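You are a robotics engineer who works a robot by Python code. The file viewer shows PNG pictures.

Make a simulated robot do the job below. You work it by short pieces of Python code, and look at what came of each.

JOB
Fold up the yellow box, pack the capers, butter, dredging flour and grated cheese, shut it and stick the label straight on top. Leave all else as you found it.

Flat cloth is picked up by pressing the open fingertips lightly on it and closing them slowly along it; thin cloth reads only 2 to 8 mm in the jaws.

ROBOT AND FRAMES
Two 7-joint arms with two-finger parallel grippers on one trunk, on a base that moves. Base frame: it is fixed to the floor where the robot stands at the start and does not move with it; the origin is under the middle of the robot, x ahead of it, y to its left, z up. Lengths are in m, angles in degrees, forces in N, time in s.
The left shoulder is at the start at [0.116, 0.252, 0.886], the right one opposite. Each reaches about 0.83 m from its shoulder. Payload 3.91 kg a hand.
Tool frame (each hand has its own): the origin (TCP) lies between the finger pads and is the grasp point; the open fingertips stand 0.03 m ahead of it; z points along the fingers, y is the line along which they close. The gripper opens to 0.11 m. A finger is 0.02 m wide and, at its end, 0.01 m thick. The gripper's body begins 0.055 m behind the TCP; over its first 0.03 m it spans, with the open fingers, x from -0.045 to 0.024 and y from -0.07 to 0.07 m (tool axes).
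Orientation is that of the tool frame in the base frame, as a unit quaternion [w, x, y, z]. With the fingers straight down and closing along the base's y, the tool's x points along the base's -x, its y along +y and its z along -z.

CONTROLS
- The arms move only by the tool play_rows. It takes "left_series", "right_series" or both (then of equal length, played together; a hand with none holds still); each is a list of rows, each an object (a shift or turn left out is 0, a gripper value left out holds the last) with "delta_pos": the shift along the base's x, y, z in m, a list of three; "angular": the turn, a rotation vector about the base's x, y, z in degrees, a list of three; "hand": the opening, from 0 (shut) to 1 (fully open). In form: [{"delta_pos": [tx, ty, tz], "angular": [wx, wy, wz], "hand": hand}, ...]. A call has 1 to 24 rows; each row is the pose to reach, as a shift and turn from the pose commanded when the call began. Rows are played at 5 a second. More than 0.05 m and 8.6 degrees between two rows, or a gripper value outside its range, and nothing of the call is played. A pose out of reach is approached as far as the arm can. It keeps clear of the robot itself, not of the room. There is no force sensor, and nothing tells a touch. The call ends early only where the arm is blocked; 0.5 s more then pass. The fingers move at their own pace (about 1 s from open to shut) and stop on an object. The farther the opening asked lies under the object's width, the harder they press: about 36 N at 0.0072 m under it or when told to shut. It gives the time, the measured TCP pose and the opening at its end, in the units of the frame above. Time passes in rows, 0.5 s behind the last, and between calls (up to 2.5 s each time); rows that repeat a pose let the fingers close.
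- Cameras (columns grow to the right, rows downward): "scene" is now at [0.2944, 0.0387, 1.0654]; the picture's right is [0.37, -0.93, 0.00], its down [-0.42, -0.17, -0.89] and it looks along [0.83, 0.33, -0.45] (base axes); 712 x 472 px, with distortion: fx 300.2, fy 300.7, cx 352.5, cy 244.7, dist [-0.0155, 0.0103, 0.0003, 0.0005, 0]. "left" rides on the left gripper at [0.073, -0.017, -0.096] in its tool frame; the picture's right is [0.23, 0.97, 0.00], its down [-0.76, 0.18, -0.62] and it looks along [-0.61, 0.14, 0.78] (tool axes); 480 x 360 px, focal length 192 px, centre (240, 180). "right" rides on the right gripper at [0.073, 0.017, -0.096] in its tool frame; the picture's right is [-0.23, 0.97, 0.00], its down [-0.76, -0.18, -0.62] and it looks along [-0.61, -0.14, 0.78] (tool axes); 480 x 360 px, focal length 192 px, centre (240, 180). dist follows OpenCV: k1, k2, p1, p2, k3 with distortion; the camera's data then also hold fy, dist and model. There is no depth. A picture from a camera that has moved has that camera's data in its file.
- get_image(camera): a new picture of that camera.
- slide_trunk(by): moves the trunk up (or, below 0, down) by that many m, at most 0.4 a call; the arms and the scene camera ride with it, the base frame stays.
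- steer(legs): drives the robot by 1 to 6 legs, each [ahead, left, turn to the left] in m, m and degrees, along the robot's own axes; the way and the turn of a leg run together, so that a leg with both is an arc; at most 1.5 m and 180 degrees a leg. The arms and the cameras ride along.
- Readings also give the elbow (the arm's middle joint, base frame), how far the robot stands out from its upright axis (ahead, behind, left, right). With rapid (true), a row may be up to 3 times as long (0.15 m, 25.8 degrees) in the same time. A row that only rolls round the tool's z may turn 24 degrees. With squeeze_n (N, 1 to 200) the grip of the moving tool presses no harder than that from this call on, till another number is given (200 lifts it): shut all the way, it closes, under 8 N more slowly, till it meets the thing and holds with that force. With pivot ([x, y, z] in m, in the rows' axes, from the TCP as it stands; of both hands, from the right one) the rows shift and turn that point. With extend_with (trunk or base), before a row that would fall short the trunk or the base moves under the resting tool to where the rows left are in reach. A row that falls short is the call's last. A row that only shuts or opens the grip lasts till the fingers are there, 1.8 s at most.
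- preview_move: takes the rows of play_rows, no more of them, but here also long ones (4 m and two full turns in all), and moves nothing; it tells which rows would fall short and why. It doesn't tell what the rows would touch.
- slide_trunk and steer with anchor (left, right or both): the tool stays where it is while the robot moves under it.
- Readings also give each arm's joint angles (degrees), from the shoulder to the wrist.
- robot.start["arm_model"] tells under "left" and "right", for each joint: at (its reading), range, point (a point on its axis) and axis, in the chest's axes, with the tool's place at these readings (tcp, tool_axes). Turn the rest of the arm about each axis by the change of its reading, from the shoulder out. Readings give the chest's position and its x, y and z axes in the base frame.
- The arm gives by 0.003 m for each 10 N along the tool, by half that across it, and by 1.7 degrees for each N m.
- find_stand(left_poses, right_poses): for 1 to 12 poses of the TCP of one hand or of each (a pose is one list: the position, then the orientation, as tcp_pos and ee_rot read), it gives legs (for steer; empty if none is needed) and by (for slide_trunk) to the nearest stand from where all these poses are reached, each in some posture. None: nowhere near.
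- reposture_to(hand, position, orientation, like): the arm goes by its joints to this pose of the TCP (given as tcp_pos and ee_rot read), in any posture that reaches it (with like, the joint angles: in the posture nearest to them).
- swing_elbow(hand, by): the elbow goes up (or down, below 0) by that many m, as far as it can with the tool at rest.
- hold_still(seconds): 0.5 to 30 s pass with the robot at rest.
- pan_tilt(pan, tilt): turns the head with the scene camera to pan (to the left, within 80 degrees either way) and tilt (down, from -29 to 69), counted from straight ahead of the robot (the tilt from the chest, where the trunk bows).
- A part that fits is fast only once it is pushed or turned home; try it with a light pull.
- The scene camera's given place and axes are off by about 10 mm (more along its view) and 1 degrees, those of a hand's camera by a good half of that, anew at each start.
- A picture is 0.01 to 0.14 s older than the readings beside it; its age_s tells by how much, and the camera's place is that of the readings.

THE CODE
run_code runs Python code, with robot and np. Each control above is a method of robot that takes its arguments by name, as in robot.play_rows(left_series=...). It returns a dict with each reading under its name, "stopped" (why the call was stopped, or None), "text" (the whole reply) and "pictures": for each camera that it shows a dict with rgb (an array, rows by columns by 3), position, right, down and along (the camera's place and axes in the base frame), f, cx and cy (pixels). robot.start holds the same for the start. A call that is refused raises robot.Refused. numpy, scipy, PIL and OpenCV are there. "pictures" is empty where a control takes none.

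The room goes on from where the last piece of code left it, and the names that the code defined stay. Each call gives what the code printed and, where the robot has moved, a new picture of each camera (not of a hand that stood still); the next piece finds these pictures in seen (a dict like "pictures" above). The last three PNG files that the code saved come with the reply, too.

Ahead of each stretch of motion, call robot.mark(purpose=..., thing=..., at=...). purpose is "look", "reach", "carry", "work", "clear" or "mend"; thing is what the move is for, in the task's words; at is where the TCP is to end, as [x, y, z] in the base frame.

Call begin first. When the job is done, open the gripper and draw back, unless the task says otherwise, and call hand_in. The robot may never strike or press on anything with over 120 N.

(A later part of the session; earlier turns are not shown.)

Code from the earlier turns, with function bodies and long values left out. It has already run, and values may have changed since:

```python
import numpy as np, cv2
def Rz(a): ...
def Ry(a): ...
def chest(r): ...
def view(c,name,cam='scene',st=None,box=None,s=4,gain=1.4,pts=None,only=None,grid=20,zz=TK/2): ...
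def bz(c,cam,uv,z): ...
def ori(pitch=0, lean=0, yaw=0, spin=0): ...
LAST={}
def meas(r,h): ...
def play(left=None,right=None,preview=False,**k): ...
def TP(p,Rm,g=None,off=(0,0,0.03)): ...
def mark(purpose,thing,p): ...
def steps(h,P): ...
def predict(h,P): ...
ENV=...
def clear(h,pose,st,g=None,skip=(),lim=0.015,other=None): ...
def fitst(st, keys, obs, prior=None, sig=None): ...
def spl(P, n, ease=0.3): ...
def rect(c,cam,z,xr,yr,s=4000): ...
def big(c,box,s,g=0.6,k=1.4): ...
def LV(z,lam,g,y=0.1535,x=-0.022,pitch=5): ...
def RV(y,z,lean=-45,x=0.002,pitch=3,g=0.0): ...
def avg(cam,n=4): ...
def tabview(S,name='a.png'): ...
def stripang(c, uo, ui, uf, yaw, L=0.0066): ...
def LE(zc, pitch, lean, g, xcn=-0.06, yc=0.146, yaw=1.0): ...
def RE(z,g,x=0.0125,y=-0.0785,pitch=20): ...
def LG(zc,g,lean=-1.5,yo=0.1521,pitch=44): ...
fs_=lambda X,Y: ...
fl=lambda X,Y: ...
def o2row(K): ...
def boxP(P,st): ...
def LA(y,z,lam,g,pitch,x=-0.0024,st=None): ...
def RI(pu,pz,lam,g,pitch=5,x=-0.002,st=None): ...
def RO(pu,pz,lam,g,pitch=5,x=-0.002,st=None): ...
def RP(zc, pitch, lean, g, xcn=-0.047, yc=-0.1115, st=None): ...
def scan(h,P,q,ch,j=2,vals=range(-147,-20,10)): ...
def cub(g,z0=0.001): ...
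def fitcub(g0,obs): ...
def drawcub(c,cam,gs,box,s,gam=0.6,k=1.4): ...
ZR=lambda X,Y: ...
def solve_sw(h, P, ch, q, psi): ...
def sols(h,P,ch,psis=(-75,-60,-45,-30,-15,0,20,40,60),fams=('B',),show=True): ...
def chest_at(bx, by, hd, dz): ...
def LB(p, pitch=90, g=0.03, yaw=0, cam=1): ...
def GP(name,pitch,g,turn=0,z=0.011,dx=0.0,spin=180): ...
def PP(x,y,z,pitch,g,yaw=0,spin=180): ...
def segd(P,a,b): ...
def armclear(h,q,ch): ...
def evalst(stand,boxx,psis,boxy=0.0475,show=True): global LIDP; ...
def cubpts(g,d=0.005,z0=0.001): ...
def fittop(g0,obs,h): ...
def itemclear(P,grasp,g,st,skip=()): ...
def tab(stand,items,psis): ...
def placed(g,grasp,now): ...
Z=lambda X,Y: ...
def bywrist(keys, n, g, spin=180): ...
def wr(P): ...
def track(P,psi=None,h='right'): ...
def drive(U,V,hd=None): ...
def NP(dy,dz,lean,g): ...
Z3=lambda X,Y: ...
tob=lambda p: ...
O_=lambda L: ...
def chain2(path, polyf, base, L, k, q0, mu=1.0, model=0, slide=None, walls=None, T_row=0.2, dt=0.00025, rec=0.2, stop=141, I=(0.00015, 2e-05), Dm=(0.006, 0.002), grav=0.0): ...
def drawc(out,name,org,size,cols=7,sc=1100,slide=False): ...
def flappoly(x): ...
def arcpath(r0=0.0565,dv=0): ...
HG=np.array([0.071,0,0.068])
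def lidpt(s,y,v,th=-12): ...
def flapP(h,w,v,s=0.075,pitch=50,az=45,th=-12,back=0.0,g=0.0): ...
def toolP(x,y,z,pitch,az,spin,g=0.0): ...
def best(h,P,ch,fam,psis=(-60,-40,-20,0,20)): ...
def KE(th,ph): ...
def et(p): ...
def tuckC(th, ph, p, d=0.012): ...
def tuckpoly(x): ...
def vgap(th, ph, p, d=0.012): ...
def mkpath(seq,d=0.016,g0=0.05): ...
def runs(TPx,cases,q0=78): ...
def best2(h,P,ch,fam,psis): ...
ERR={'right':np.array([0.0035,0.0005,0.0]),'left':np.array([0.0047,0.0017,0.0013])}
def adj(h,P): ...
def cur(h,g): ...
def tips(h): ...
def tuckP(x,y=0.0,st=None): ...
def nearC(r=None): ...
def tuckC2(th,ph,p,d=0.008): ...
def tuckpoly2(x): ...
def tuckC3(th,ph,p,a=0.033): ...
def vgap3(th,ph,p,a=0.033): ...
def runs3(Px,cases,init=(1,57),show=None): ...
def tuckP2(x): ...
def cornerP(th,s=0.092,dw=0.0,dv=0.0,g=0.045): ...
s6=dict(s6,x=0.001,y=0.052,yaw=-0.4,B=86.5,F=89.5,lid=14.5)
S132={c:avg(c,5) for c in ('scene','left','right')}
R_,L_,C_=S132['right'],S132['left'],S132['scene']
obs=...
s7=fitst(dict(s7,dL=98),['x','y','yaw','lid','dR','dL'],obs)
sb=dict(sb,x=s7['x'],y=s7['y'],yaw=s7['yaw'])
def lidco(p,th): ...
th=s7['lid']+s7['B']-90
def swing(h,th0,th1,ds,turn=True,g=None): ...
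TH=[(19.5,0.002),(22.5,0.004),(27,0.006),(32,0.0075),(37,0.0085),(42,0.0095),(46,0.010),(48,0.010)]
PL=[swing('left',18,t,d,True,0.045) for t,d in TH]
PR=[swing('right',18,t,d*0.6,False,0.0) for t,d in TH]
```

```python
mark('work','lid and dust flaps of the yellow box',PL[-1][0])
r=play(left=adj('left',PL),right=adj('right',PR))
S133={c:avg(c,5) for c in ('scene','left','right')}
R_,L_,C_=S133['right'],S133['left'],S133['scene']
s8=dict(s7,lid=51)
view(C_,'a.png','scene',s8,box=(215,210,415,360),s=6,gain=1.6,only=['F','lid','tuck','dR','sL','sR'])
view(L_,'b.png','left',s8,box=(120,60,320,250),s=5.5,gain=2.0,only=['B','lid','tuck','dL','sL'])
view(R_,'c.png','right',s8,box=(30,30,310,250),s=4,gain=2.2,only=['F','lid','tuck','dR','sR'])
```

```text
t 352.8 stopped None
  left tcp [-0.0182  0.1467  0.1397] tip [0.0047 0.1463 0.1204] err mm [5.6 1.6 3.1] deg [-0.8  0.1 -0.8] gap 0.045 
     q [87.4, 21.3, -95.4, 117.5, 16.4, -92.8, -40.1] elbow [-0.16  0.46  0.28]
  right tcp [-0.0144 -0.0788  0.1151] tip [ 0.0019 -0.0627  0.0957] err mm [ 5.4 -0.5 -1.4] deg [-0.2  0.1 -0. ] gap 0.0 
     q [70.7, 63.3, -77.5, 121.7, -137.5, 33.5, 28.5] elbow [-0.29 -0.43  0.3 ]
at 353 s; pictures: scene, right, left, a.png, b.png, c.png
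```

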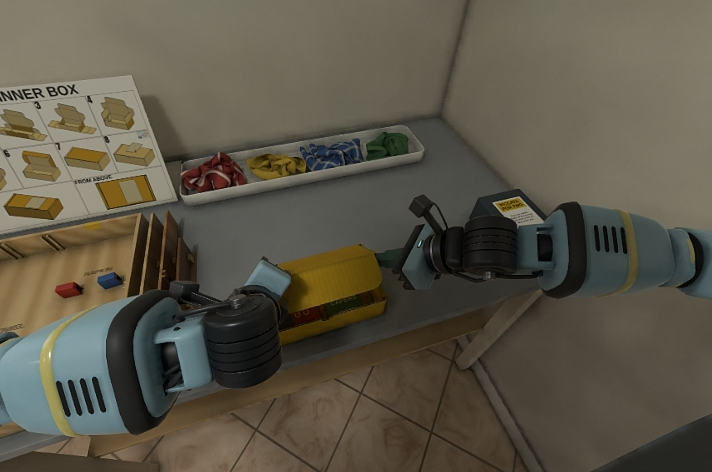

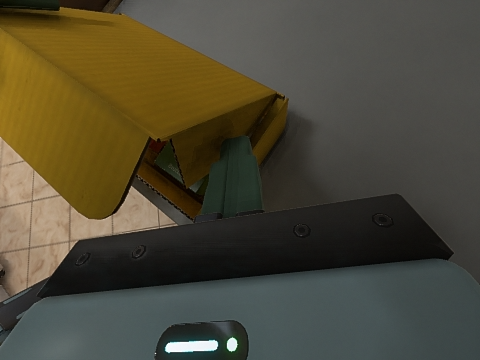

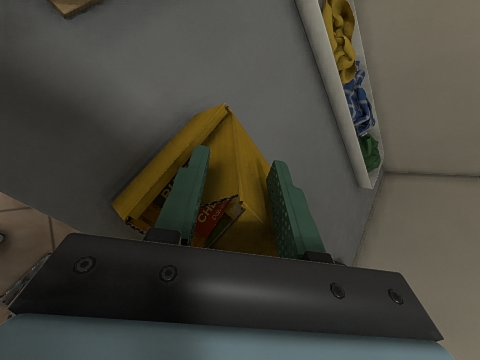

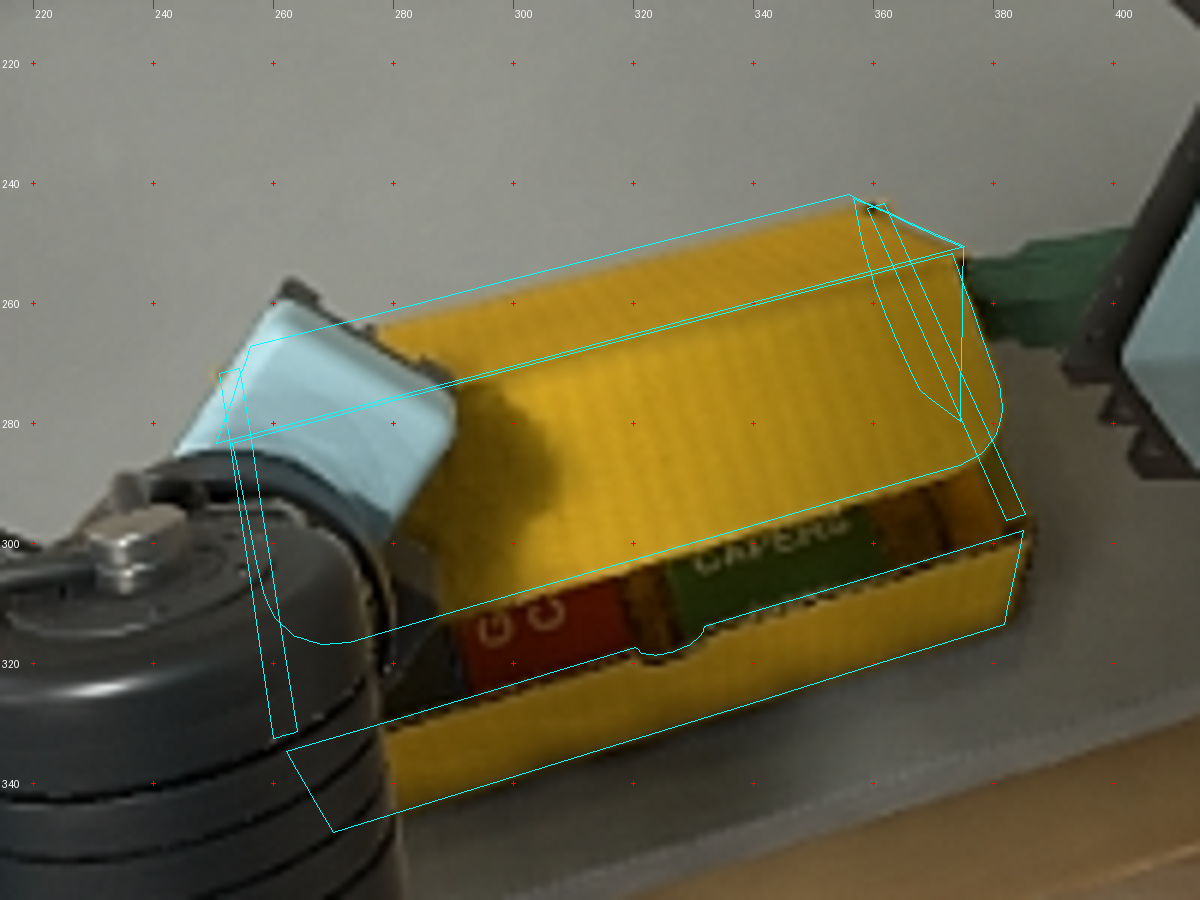

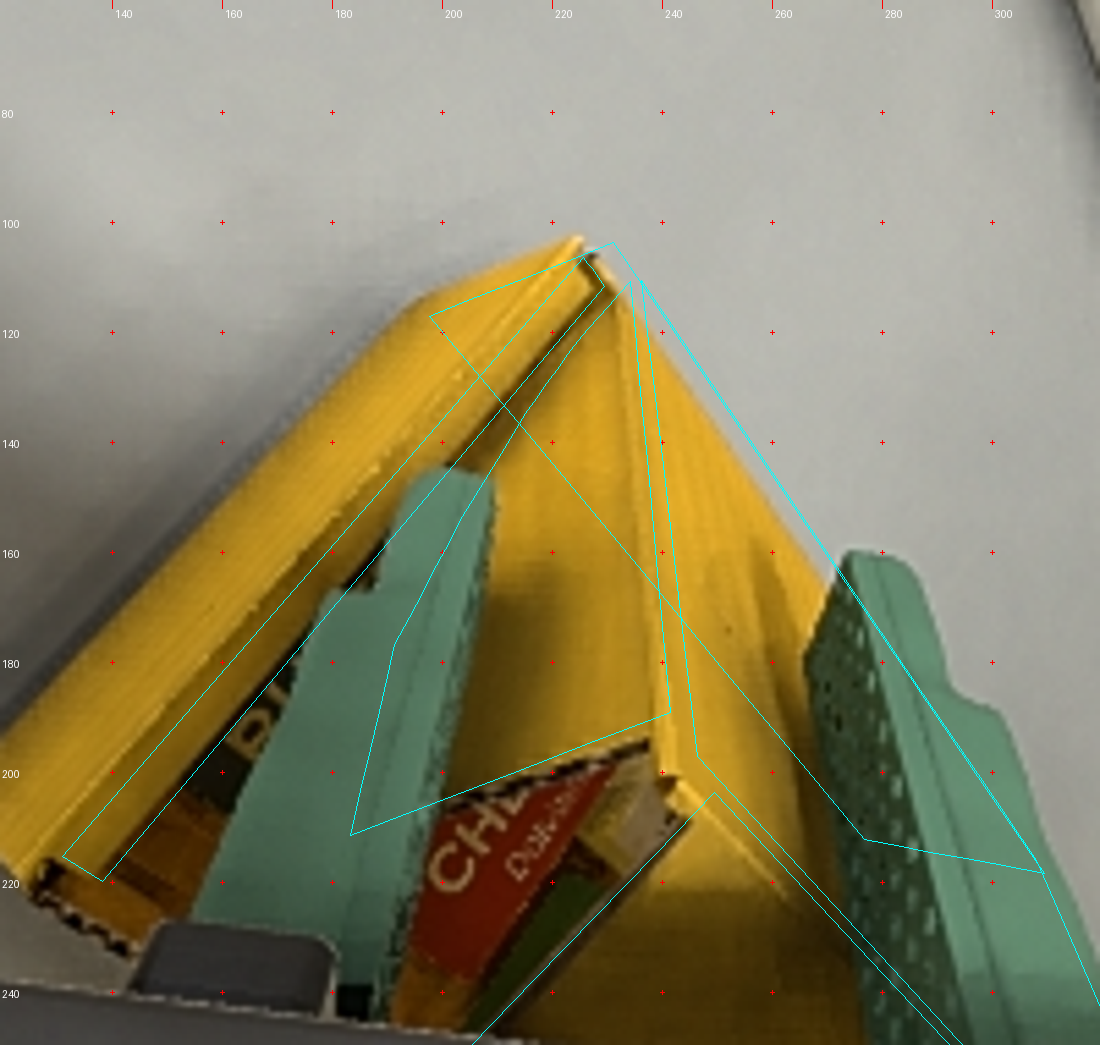

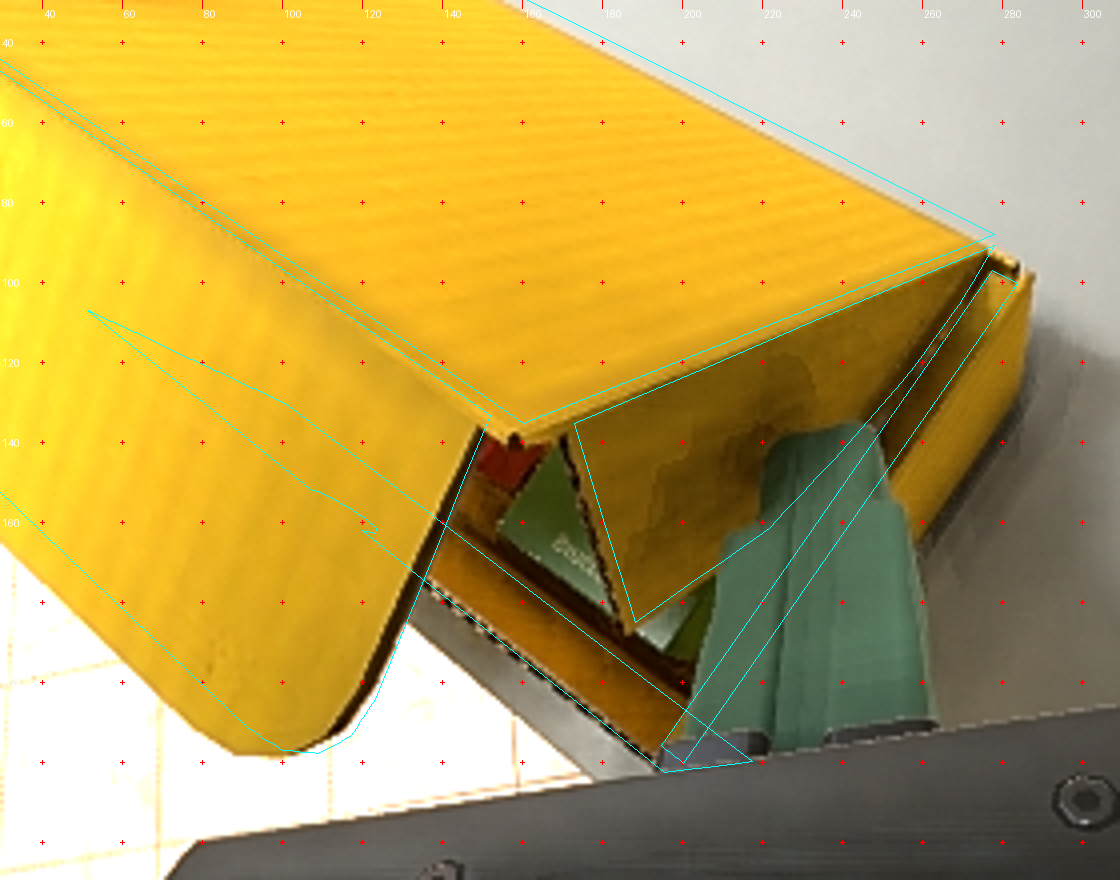

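```python
ERR['left']=np.array([0.005,0.001,0.0025])
Ln=cur('left',0.045);a=np.radians(48);Rb=Rz(sb['yaw']);u_=Rb@[-np.sin(a),0,np.cos(a)];n_=Rb@[-np.cos(a),0,-np.sin(a)];y_=Rb@[0,1,0.]
tipn=Ln[0]+Ln[1][:,2]*.03
k1=TP(tipn+y_*0.010-n_*0.010+u_*0.006,Rb@ori(47,0,0,135),0.045)
k2=TP(tipn+y_*0.014-n_*0.032+u_*0.045,Rb@ori(38,0,0,131),0.045)
k3=boxP(TP([-0.022,0.085,0.205],ori(29,0,0,116),0.045),sb)
H=tuckP2([-0.052,0.198,20,0.045])
PL=spl([Ln,k1,k2,k3,H],13,0.55)
for x in PL: print(tob(x[0]+x[1][:,2]*.03),'|',clear('left',x,dict(s7,lid=51,dL=90,tuck=60),lim=0.012,other=cur('right',0.0)),'|',clear('left',x,dict(s7,lid=40,dL=88,tuck=60),lim=0.012),'|',clear('left',x,dict(s7,lid=32,dL=86,tuck=60),lim=0.012))
print(steps('left',adj('left',PL)));predict('left',PL)
play(left=adj('left',PL),preview=True);
```

```text
[0.0115 0.1024 0.1256] | lid:f+:6 tuck:rail:6 dL:f-:5 | lid:f+:-8 tuck:f+:-8 dL:f-:3 | lid:f+tip:-1 tuck:f+:-9 dL:f-:1
[0.0115 0.1066 0.1345] | dL:f-:8 | lid:f+:-7 tuck:f+:-6 dL:f-:7 | lid:f+tip:-4 tuck:f+:-9 dL:f-:5
[0.0082 0.1084 0.1475] | dL:f-:10 | lid:f+:-1 tuck:f+:-1 dL:f-tip:9 | lid:f+tip:-6 tuck:f+:-8 dL:f+tip:4
[0.0023 0.1096 0.1632] | dL:f-tip:11 | lid:f+tip:7 tuck:f+tip:8 dL:f-tip:10 | lid:f+tip:-6 tuck:f+tip:-6 dL:f+tip:5
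[-0.0046  0.1094  0.1783] |  |  | lid:f+tip:3 tuck:f+tip:0
[-0.0144  0.1006  0.1946] |  | tuck:f-tip:10 | tuck:f-tip:5
[-0.0217  0.0867  0.2047] |  |  | tuck:f-tip:3
[-0.0236  0.0728  0.2057] |  |  | tuck:f-tip:5
[-0.0252  0.057   0.2061] |  |  | tuck:f-tip:7
[-0.0266  0.0406  0.2064] |  |  | tuck:f-tip:9
[-0.0277  0.0247  0.2065] |  |  | tuck:f-tip:10
[-0.0285  0.0107  0.2064] |  |  | tuck:f-tip:10
[-0.029   0.      0.2064] |  |  | tuck:f-tip:11
(np.float64(0.021), np.float64(8.0))
left err 0.0 margin [ 56.  27.  53.  24.  89.  19. 132.] step 8.0 end [114.   4. -94.  98.  75. -87.   6.] elbow end [-0.12  0.36  0.43] y range 0.36 0.47
every row is in reach
at 353 s; pictures: scene
```

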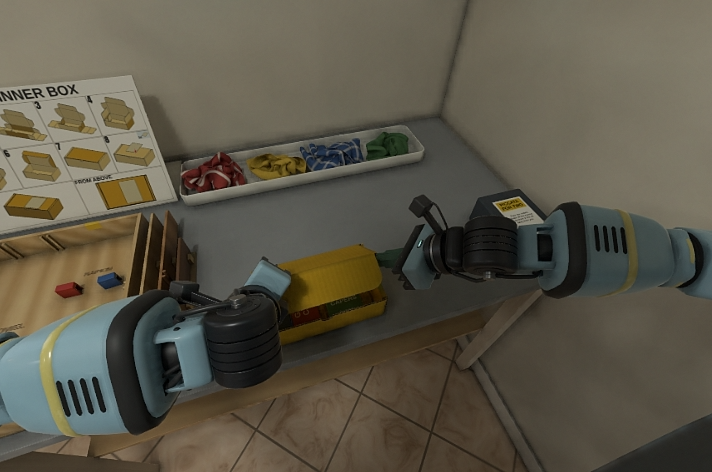

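```python
mark('reach','tuck of the yellow box lid',PL[-1][0])
r=play(left=adj('left',PL))
S134={c:avg(c,5) for c in ('scene','left','right')}
R_,L_,C_=S134['right'],S134['left'],S134['scene']
s8=dict(s7,B=88,lid=44,tuck=60,dL=88)
view(C_,'a.png','scene',s8,box=(215,210,415,360),s=6,gain=1.6,only=['F','lid','tuck','dR','dL','sL','sR'])
view(L_,'b.png','left',s8,box=(100,0,340,250),s=4,gain=2.0,only=['F','lid','tuck'])
view(R_,'c.png','right',s8,box=(30,30,310,250),s=4,gain=2.2,only=['F','lid','tuck','dR','sR'])
print(nearC())
```

```text
t 355.8 stopped None
  left tcp [-0.0426  0.0504  0.2337] tip [-0.0319  0.0504  0.2057] err mm [5.1 2.1 1.6] deg [-0.4 -0.8 -0.2] gap 0.0449 
     q [100.4, 3.4, -80.5, 99.5, 61.9, -100.6, 0.6] elbow [-0.12  0.35  0.36]
  right tcp [-0.014  -0.0787  0.1152] tip [ 0.0023 -0.0626  0.0959] err mm [ 5.7 -0.5 -1.3] deg [-0.1  0.   0.1] gap 0.0 
     q [70.7, 63.3, -77.4, 121.6, -137.6, 33.4, 28.6] elbow [-0.29 -0.43  0.3 ]
(array([-0.0494,  0.0008,  0.1977]), array([-0.0075,  0.0008,  0.2136]), np.float64(20.83411311607795))
at 356 s; pictures: scene, left, a.png, b.png, c.png
```

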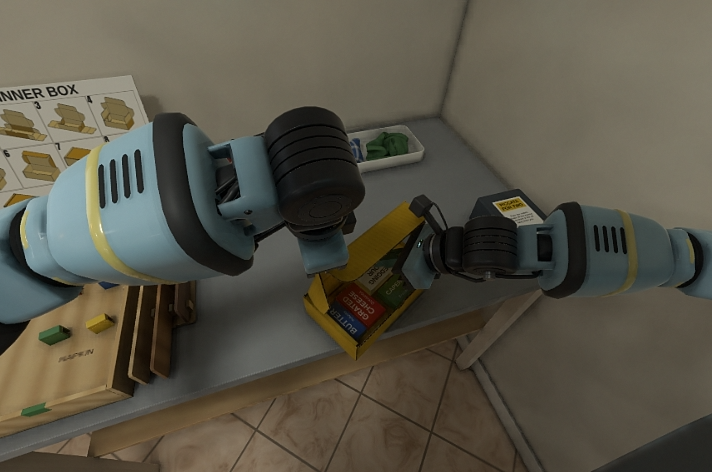

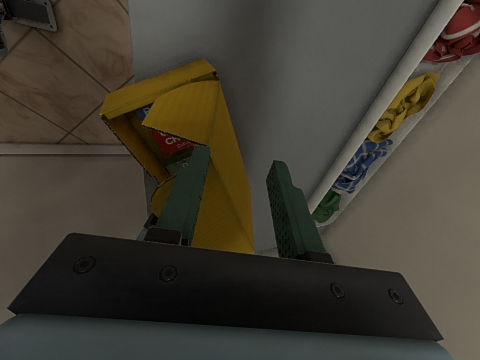

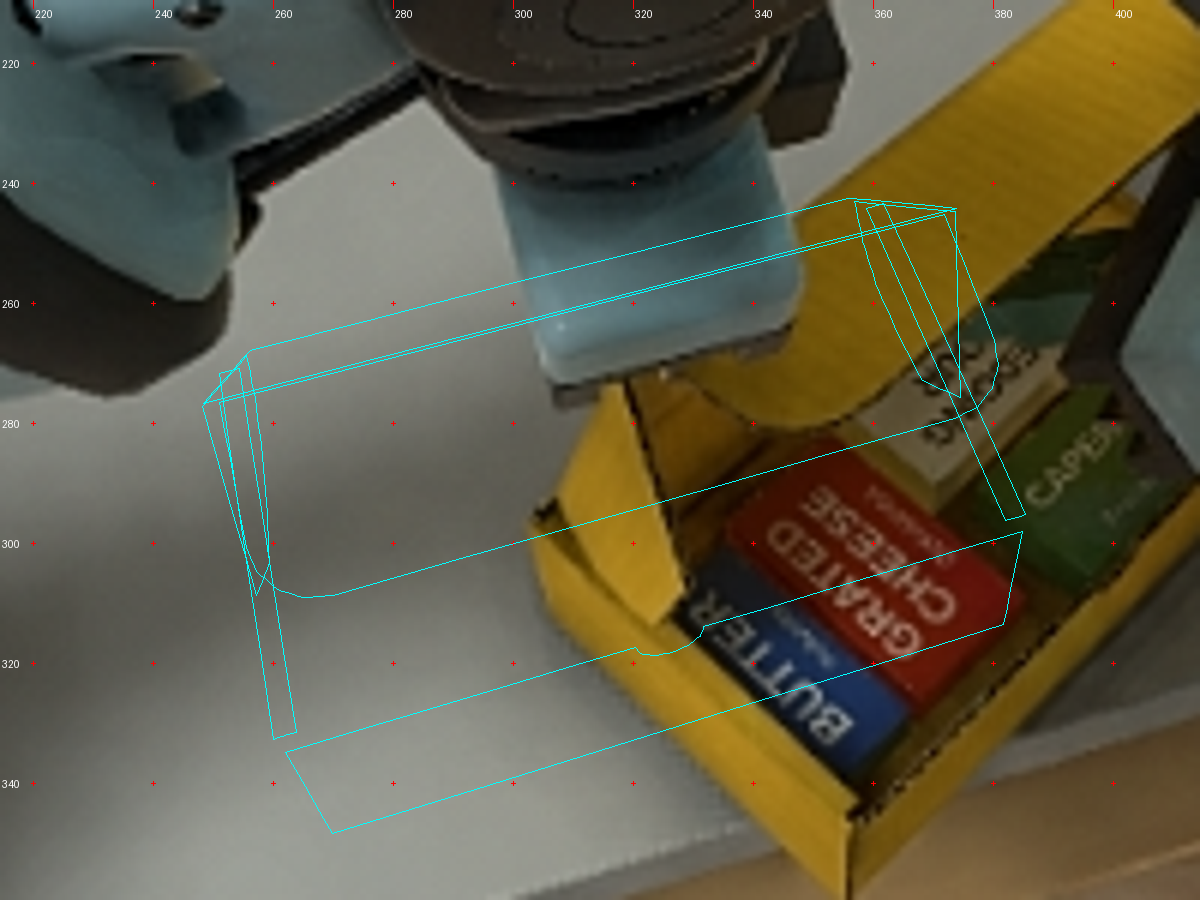

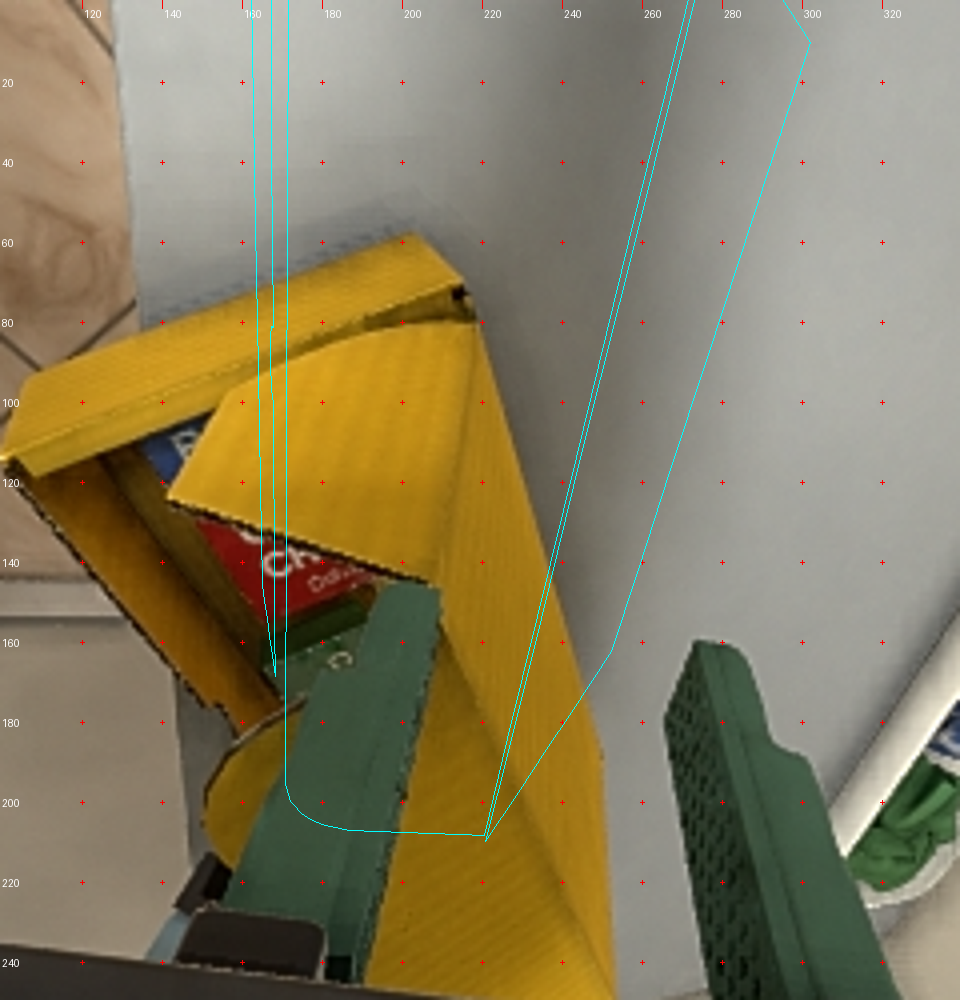

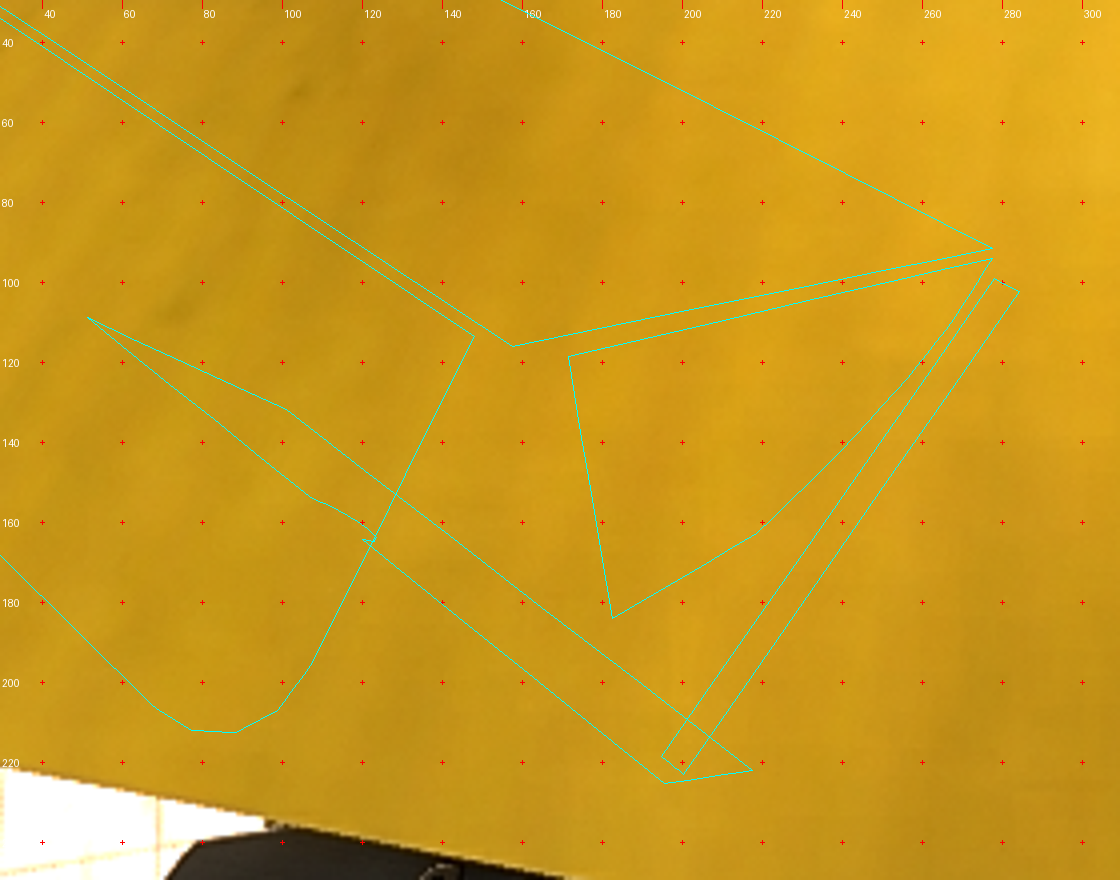

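```python
view(C_,'a.png','scene',None,box=(280,185,470,375),s=6,gain=1.6)
big(R_,(0,0,480,360),2,0.6,1.3).save('c.png')
view(L_,'b.png','left',None,box=(80,40,280,260),s=5,gain=2.0)
print(LAST['r']['text'])
```

```text
t: 355.8
left_tcp_pos: [0.6576, 0.1436, 1.0325]
left_ee_rot: [0.101, 0.531, 0.828, 0.15]
left_finger_gap: 0.0449
left_joint angles: [100.4, 3.4, -80.5, 99.5, 61.9, -100.6, 0.6]
left_elbow: [0.4669, 0.3911, 1.1633]
right_tcp_pos: [0.7352, 0.0365, 0.914]
right_ee_rot: [-0.236, 0.751, 0.508, 0.35]
right_finger_gap: 0.0
right_joint angles: [70.7, 63.3, -77.4, 121.6, -137.6, 33.4, 28.6]
right_elbow: [0.6206, -0.3926, 1.1029]
left joints allow a turn about the tool's z of: [180.0, -180.0]
trunk travel left (down, up): [-0.461, 0.054]
robot x, y, heading: [0.229, 0.0116, 24.9]
stands out: [0.497, 0.28, 0.315, 0.606]
chest position: [0.2469, 0.0239, 1.2112]
chest axes: [[0.8583, 0.3986, -0.3233], [-0.4212, 0.907, 0.0001], [0.2933, 0.1361, 0.9463]]
head pan, tilt: [-18.0, 49.9]
at 356 s; pictures: a.png, c.png, b.png
```

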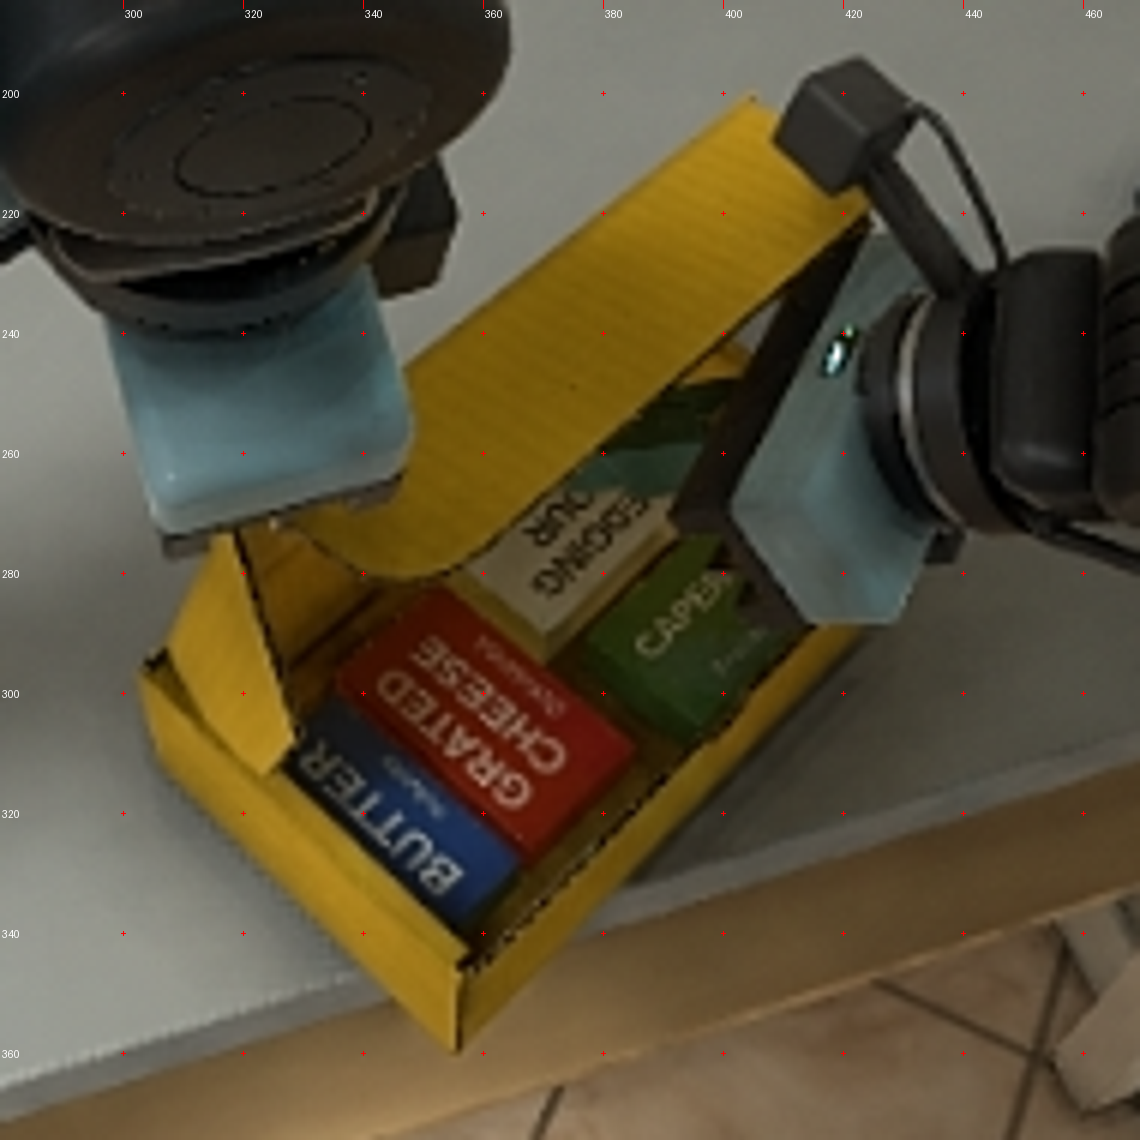

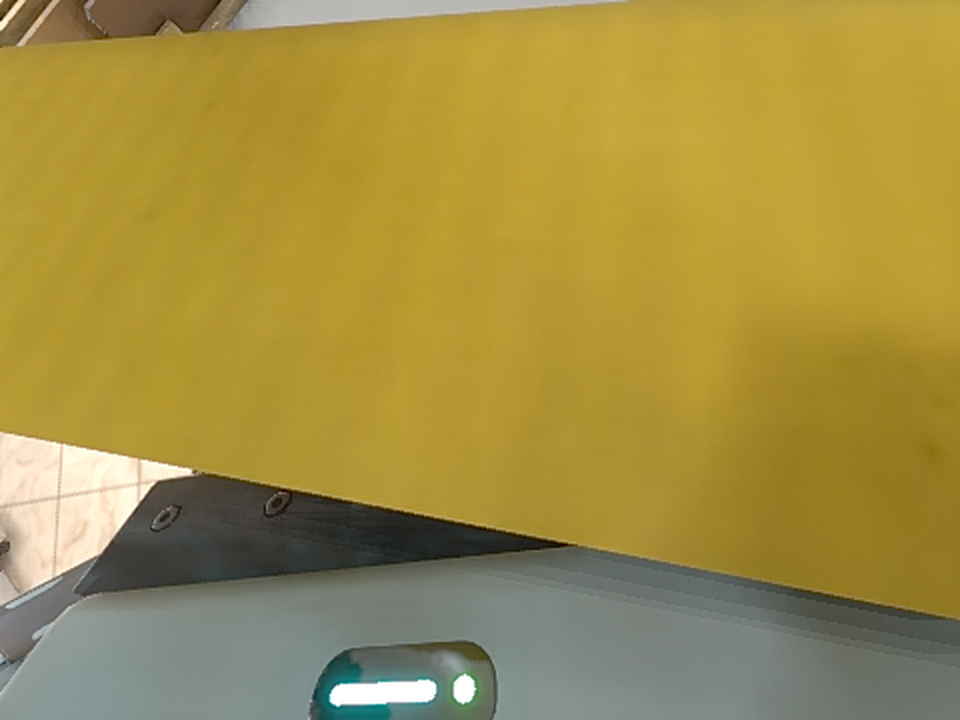

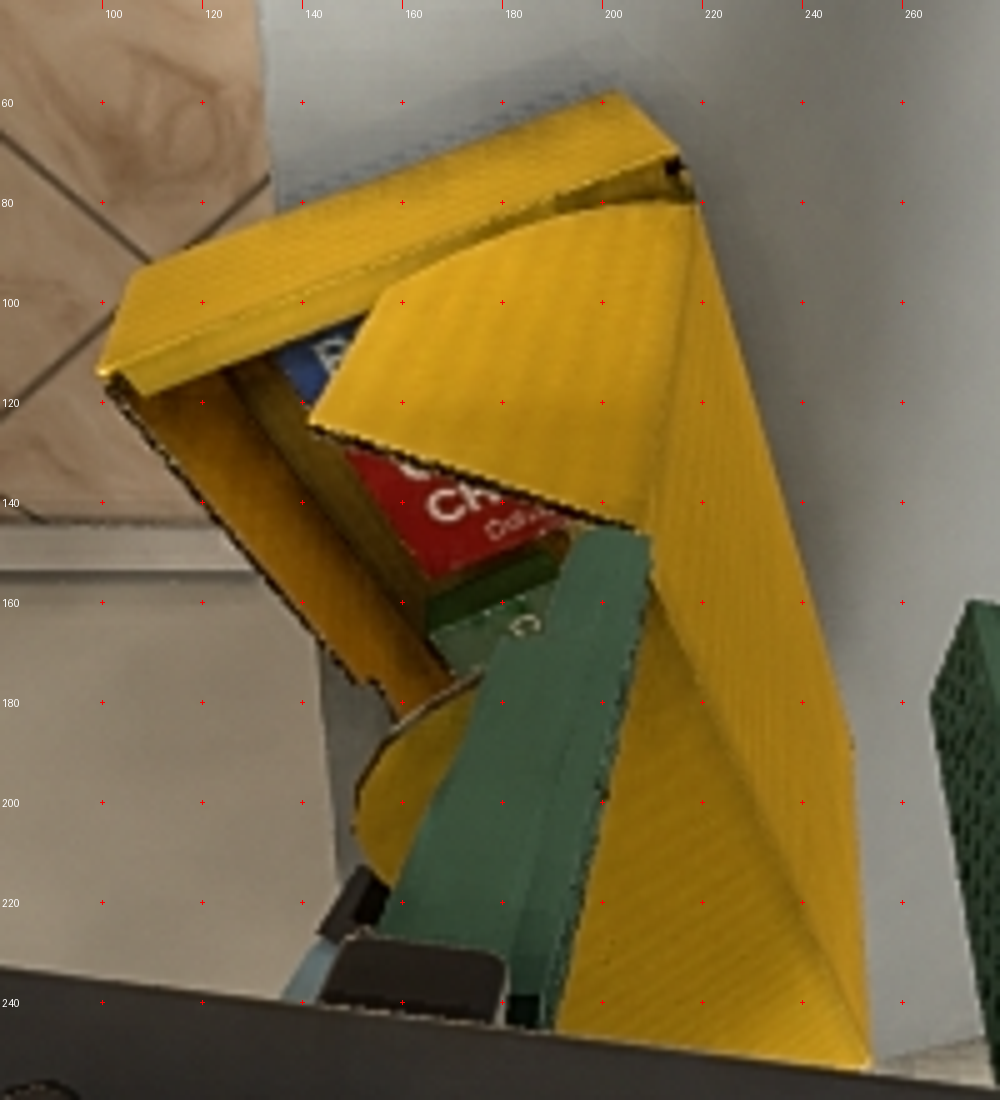

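```python
obs=[(C_,'scene','F',(-0.1328,0.1124),(357,346)),(C_,'scene','base',(-0.0675,0.115,0),(355.5,359.3)),(C_,'scene','B',(0.1335,0.1124),(304.3,295.5)),(C_,'scene','base',(0.0675,0.115,0),(306,310)),(C_,'scene','lid',(0.264,-0.104),(404.5,200.3)),(C_,'scene','dL',(0.237,0.1605),(328.7,308.5)),(C_,'scene','dL',(0.195,0.1605),(323.5,313.3)),
(L_,'left','F',(-0.1328,0.1124),(101.5,116)),(L_,'left','base',(-0.0675,0.115,0),(107,93)),(L_,'left','base',(0.0675,0.115,0),(203,58)),(L_,'left','B',(0.1335,0.1124),(215.5,73)),(L_,'left','dL',(0.237,0.1605),(141.5,124.5)),(L_,'left','dL',(0.195,0.1605),(156.5,98.5)),(L_,'left','lid',(0.264,-0.104),(253.5,252.5)),(L_,'left','lid',(0.1335,-0.104),(250,188))]
s9=fitst(dict(s8,x=-0.02,y=-0.06,yaw=33,lid=20,dL=70,dR=70,B=87),['x','y','yaw','lid','dL'],obs)
view(C_,'a.png','scene',s9,box=(280,185,470,375),s=5.5,gain=1.6,only=['F','B','lid','tuck','dR','dL','sL','sR'])
view(L_,'b.png','left',s9,box=(80,40,280,260),s=4.5,gain=2.0,only=['F','B','lid','tuck','dL','sL'])
view(R_,'c.png','right',s9,s=2,gain=1.2,only=['lid','tuck'])
sb=dict(sb,x=s9['x'],y=s9['y'],yaw=s9['yaw'])
for h,g in (('left',0.045),('right',0.0)):
    p_,Rm=meas(LAST['r'],h);print(h,tob(p_+Rm[:,2]*.03),clear(h,(p_,Rm,g),s9,lim=0.03,skip=('capers','butter','flour','cheese')))
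print('corners',[(Rz(s9['yaw'])@[a,b,0]+[s9['x'],s9['y'],0]).round(3)[:2].tolist() for a in (-.07,.07) for b in (.118,-.118)])
print('edge',[bz(C_,'scene',uv,0).round(3) for uv in ((290,363),(335,349),(400,329),(460,311))])
```

```text
{'x': -0.0283, 'y': -0.0552, 'yaw': 28.1, 'lid': 23.6, 'dL': 72.5} [1.4, 0.9, 0.2, 1.3, -0.8, -2.1, 2.0, 2.7, 0.7, -0.2, 0.8, -0.7, 1.1, -0.2, -0.9, 0.6, 0.8, -0.4, -1.6, 0.3, 2.9, -0.6, 0.5, -1.7, 0.1, 0.3, -0.2, -0.6, 0.1, -1.2]
left [0.0466 0.0948 0.2057] lid:f-tip:4 tuck:f-tip:-1 dL:f-tip:10
right [ 0.0235 -0.021   0.0959] lid:f+tip:24 tuck:house:7 dR:rail:27
corners [[-0.146, 0.016], [-0.034, -0.192], [-0.022, 0.082], [0.089, -0.126]]
edge [array([-0.111,  0.13 ,  0.   ]), array([-0.11 ,  0.045,  0.   ]), array([-0.11 , -0.087,  0.   ]), array([-0.11, -0.22,  0.  ])]
at 356 s; pictures: a.png, b.png, c.png
```

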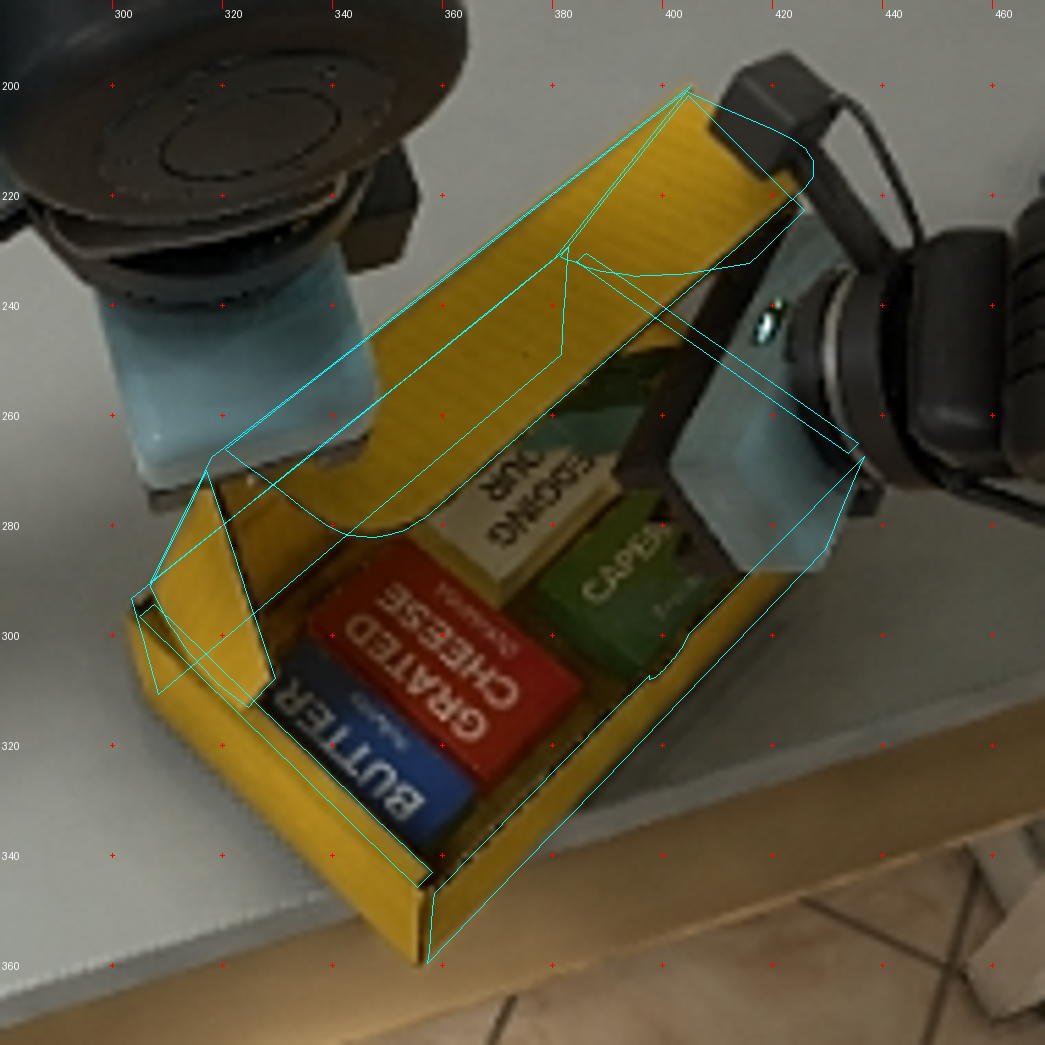

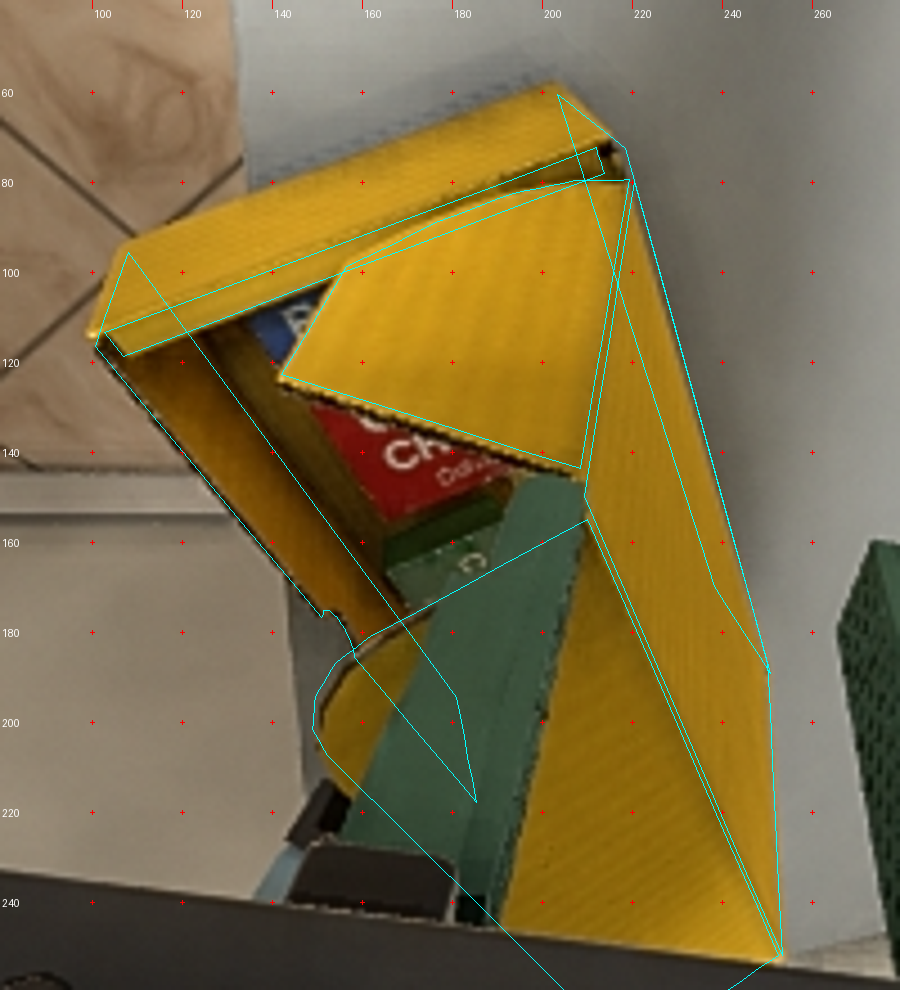

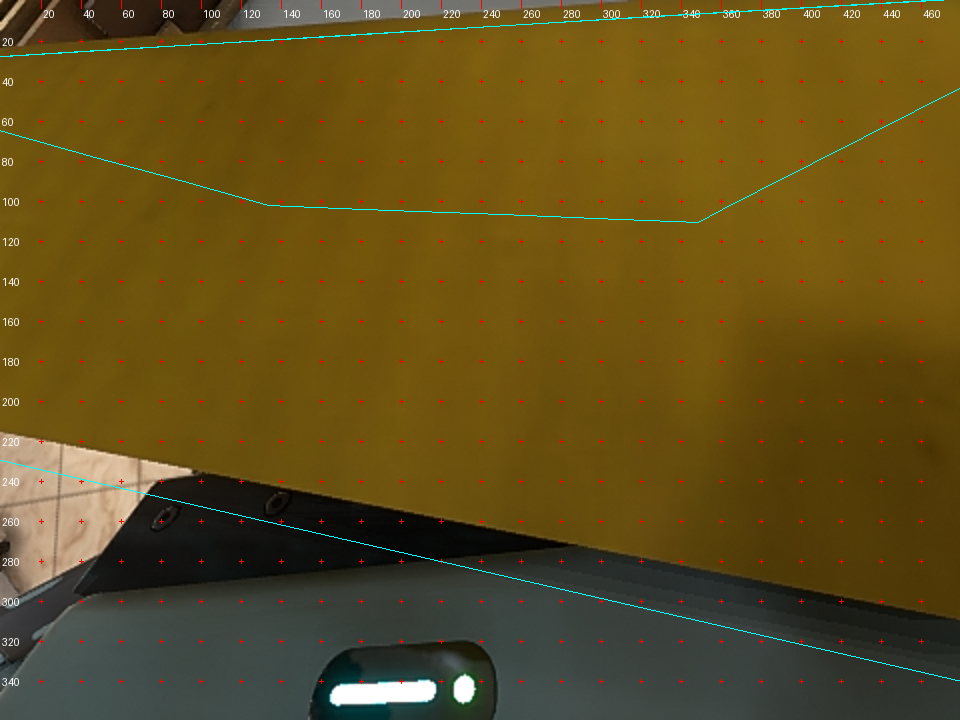

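```python
for k in ('capers','butter','flour','cheese'): ENV.pop(k,None)
s9=dict(s9,tuck=58,dR=68);sT=dict(s9,x=0.02,y=0.05,yaw=0.0)
ch=chest(LAST['r'])
def pinchR(st,p=45,g=0.035,back=0.0,x=-0.025,z=0.052):
    Rm=ori(p,0,0,180);return boxP(TP(np.array([x,-0.1123,z])-Rm[:,2]*back,Rm,g),st)
for p in (45,38):
    for nm,st in (('now',s9),('target',sT)):
        P=pinchR(st,p);print(p,nm,clear('right',P,st,lim=0.025),'\n     ',best2('right',P,ch,('A',),(-60,-40,-20,0)))
```

```text
45 now F:f-:8 tuck:cam:13 eFR:f+tip:15 oR:f+tip:12 sR:f-tip:12 iR:f-tip:11 
      -60A [16, 25, 2, 119, -141, 71, -15] m23 el[-0.42, -0.29, 0.1]
      -40A [18, 42, -10, 119, -138, 59, 0] m25 el[-0.41, -0.36, 0.15]
      -20A [26, 57, -27, 119, -138, 47, 16] m25 el[-0.39, -0.42, 0.22]
      0A [52, 70, -62, 119, -145, 36, 37] m19 el[-0.35, -0.45, 0.3]
45 target F:f-:8 tuck:cam:13 eFR:f+tip:15 oR:f+tip:12 sR:f-tip:12 iR:f-tip:11 
      
38 now F:f-:13 tuck:cam:8 eFR:f+tip:15 oR:f+tip:12 sR:f-tip:12 iR:f-tip:11 
      -60A [21, 26, -1, 118, -143, 80, -11] m21 el[-0.4, -0.29, 0.11]
      -40A [24, 43, -13, 118, -137, 68, 3] m26 el[-0.39, -0.37, 0.16]
      -20A [34, 58, -32, 118, -135, 56, 17] m26 el[-0.36, -0.42, 0.23]
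      0A [62, 68, -69, 118, -136, 43, 34] m26 el[-0.32, -0.44, 0.31]
38 target F:f-:13 tuck:cam:8 eFR:f+tip:15 oR:f+tip:12 sR:f-tip:12 iR:f-tip:11 
      -20A [63, 44, -73, 122, -162, 83, 75] m2 el[-0.25, -0.35, 0.23]
      0A [87, 45, -100, 122, -157, 76, 93] m7 el[-0.2, -0.35, 0.3]
at 356 s; pictures: none, as the robot has not moved
```

```python
sb_keep=dict(sb)
for yw,yy in ((6,0.04),(10,0.045),(13,0.05)):
    sT=dict(s9,x=0.025,y=yy,yaw=yw);sb=dict(sb_keep,x=0.025,y=yy,yaw=yw);print('=== yaw',yw,'y',yy)
    print('R pinch',best('right',pinchR(sT,42),ch,('A',),psis=(-40,-20,0)))
    for th in (20,48): print('L corner',th,best('left',cornerP(th),ch,('B',),psis=(-20,0,15)))
    for th,ph,p in ((48,60,10),(52,104,22),(68,104,32)): print('L tuck',th,best('left',tuckP2(np.r_[tuckC3(th,ph,p,0.037),p,0.045]),ch,('B',),psis=(-20,0,15)))
sb=sb_keep
```

```text
=== yaw 6 y 0.04
R pinch 0A [83, 49, -97, 121, -162, 68, 86] m2
L corner 20 -20B [91, 13, -75, 92, 53, -97, -59] m18 | 0B [105, 15, -93, 92, 66, -84, -51] m31 | 15B [115, 13, -106, 92, 75, -73, -47] m36
L corner 48 -20B [81, 16, -86, 112, 15, -100, -44] m15 | 0B [97, 15, -102, 112, 27, -94, -28] m21 | 15B [109, 11, -114, 112, 35, -87, -17] m28
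L tuck 48 -20B [93, -2, -78, 83, 62, -100, -6] m15 | 0B [106, -1, -93, 83, 77, -87, -1] m22 | 15B [115, -2, -104, 83, 88, -76, 0] m21
L tuck 52 -20B [89, -1, -81, 88, 47, -98, -2] m17 | 0B [102, 0, -96, 88, 62, -86, 6] m23 | 15B [112, -2, -107, 88, 71, -76, 10] m21
L tuck 68 -20B [84, 0, -87, 93, 33, -97, 3] m18 | 0B [98, -1, -101, 93, 47, -88, 15] m22 | 15B [108, -4, -111, 93, 56, -79, 22] m19
=== yaw 10 y 0.045
R pinch -20A [58, 47, -66, 120, -163, 70, 63] m1 | 0A [83, 50, -96, 120, -161, 64, 81] m3
L corner 20 -20B [90, 14, -75, 94, 52, -99, -54] m16 | 0B [105, 15, -93, 94, 66, -86, -46] m29 | 15B [116, 14, -106, 94, 75, -75, -42] m37
L corner 48 -20B [81, 14, -87, 111, 15, -104, -41] m11 | 0B [97, 13, -103, 111, 29, -97, -25] m18 | 15B [109, 9, -114, 111, 37, -90, -14] m25
L tuck 48 -20B [93, -2, -78, 83, 62, -100, -2] m15 | 0B [106, -1, -93, 83, 77, -87, 3] m22 | 15B [115, -2, -104, 83, 88, -77, 4] m21
L tuck 52 -20B [89, -1, -81, 88, 47, -99, 1] m16 | 0B [102, -1, -96, 88, 62, -87, 10] m22 | 15B [112, -3, -107, 88, 72, -77, 14] m20
L tuck 68 -20B [84, -1, -87, 92, 34, -99, 7] m16 | 0B [98, -2, -101, 92, 48, -89, 18] m21 | 15B [108, -5, -111, 92, 57, -81, 25] m18
=== yaw 13 y 0.05
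R pinch -40A [40, 37, -42, 119, -164, 73, 41] m0 | -20A [59, 47, -66, 119, -161, 67, 59] m3 | 0A [83, 50, -96, 119, -159, 61, 77] m5
L corner 20 -20B [90, 14, -75, 95, 52, -100, -51] m15 | 0B [105, 16, -93, 95, 66, -87, -43] m28 | 15B [116, 14, -106, 95, 75, -76, -39] m37
L corner 48 -20B [81, 14, -87, 111, 15, -107, -38] m8 | 0B [97, 12, -103, 111, 30, -100, -22] m15 | 15B [109, 9, -114, 111, 39, -93, -11] m22
L tuck 48 -20B [93, -2, -77, 83, 62, -101, 1] m14 | 0B [106, 0, -93, 83, 77, -88, 5] m23 | 15B [115, -2, -104, 83, 88, -78, 7] m21
L tuck 52 -20B [89, -1, -81, 87, 47, -100, 4] m15 | 0B [102, -1, -96, 87, 62, -88, 12] m22 | 15B [112, -3, -107, 87, 72, -78, 16] m20
L tuck 68 -20B [84, -2, -87, 91, 34, -101, 9] m14 | 0B [98, -3, -101, 91, 49, -91, 20] m20 | 15B [108, -6, -111, 91, 58, -82, 27] m17
at 356 s; pictures: none, as the robot has not moved
```

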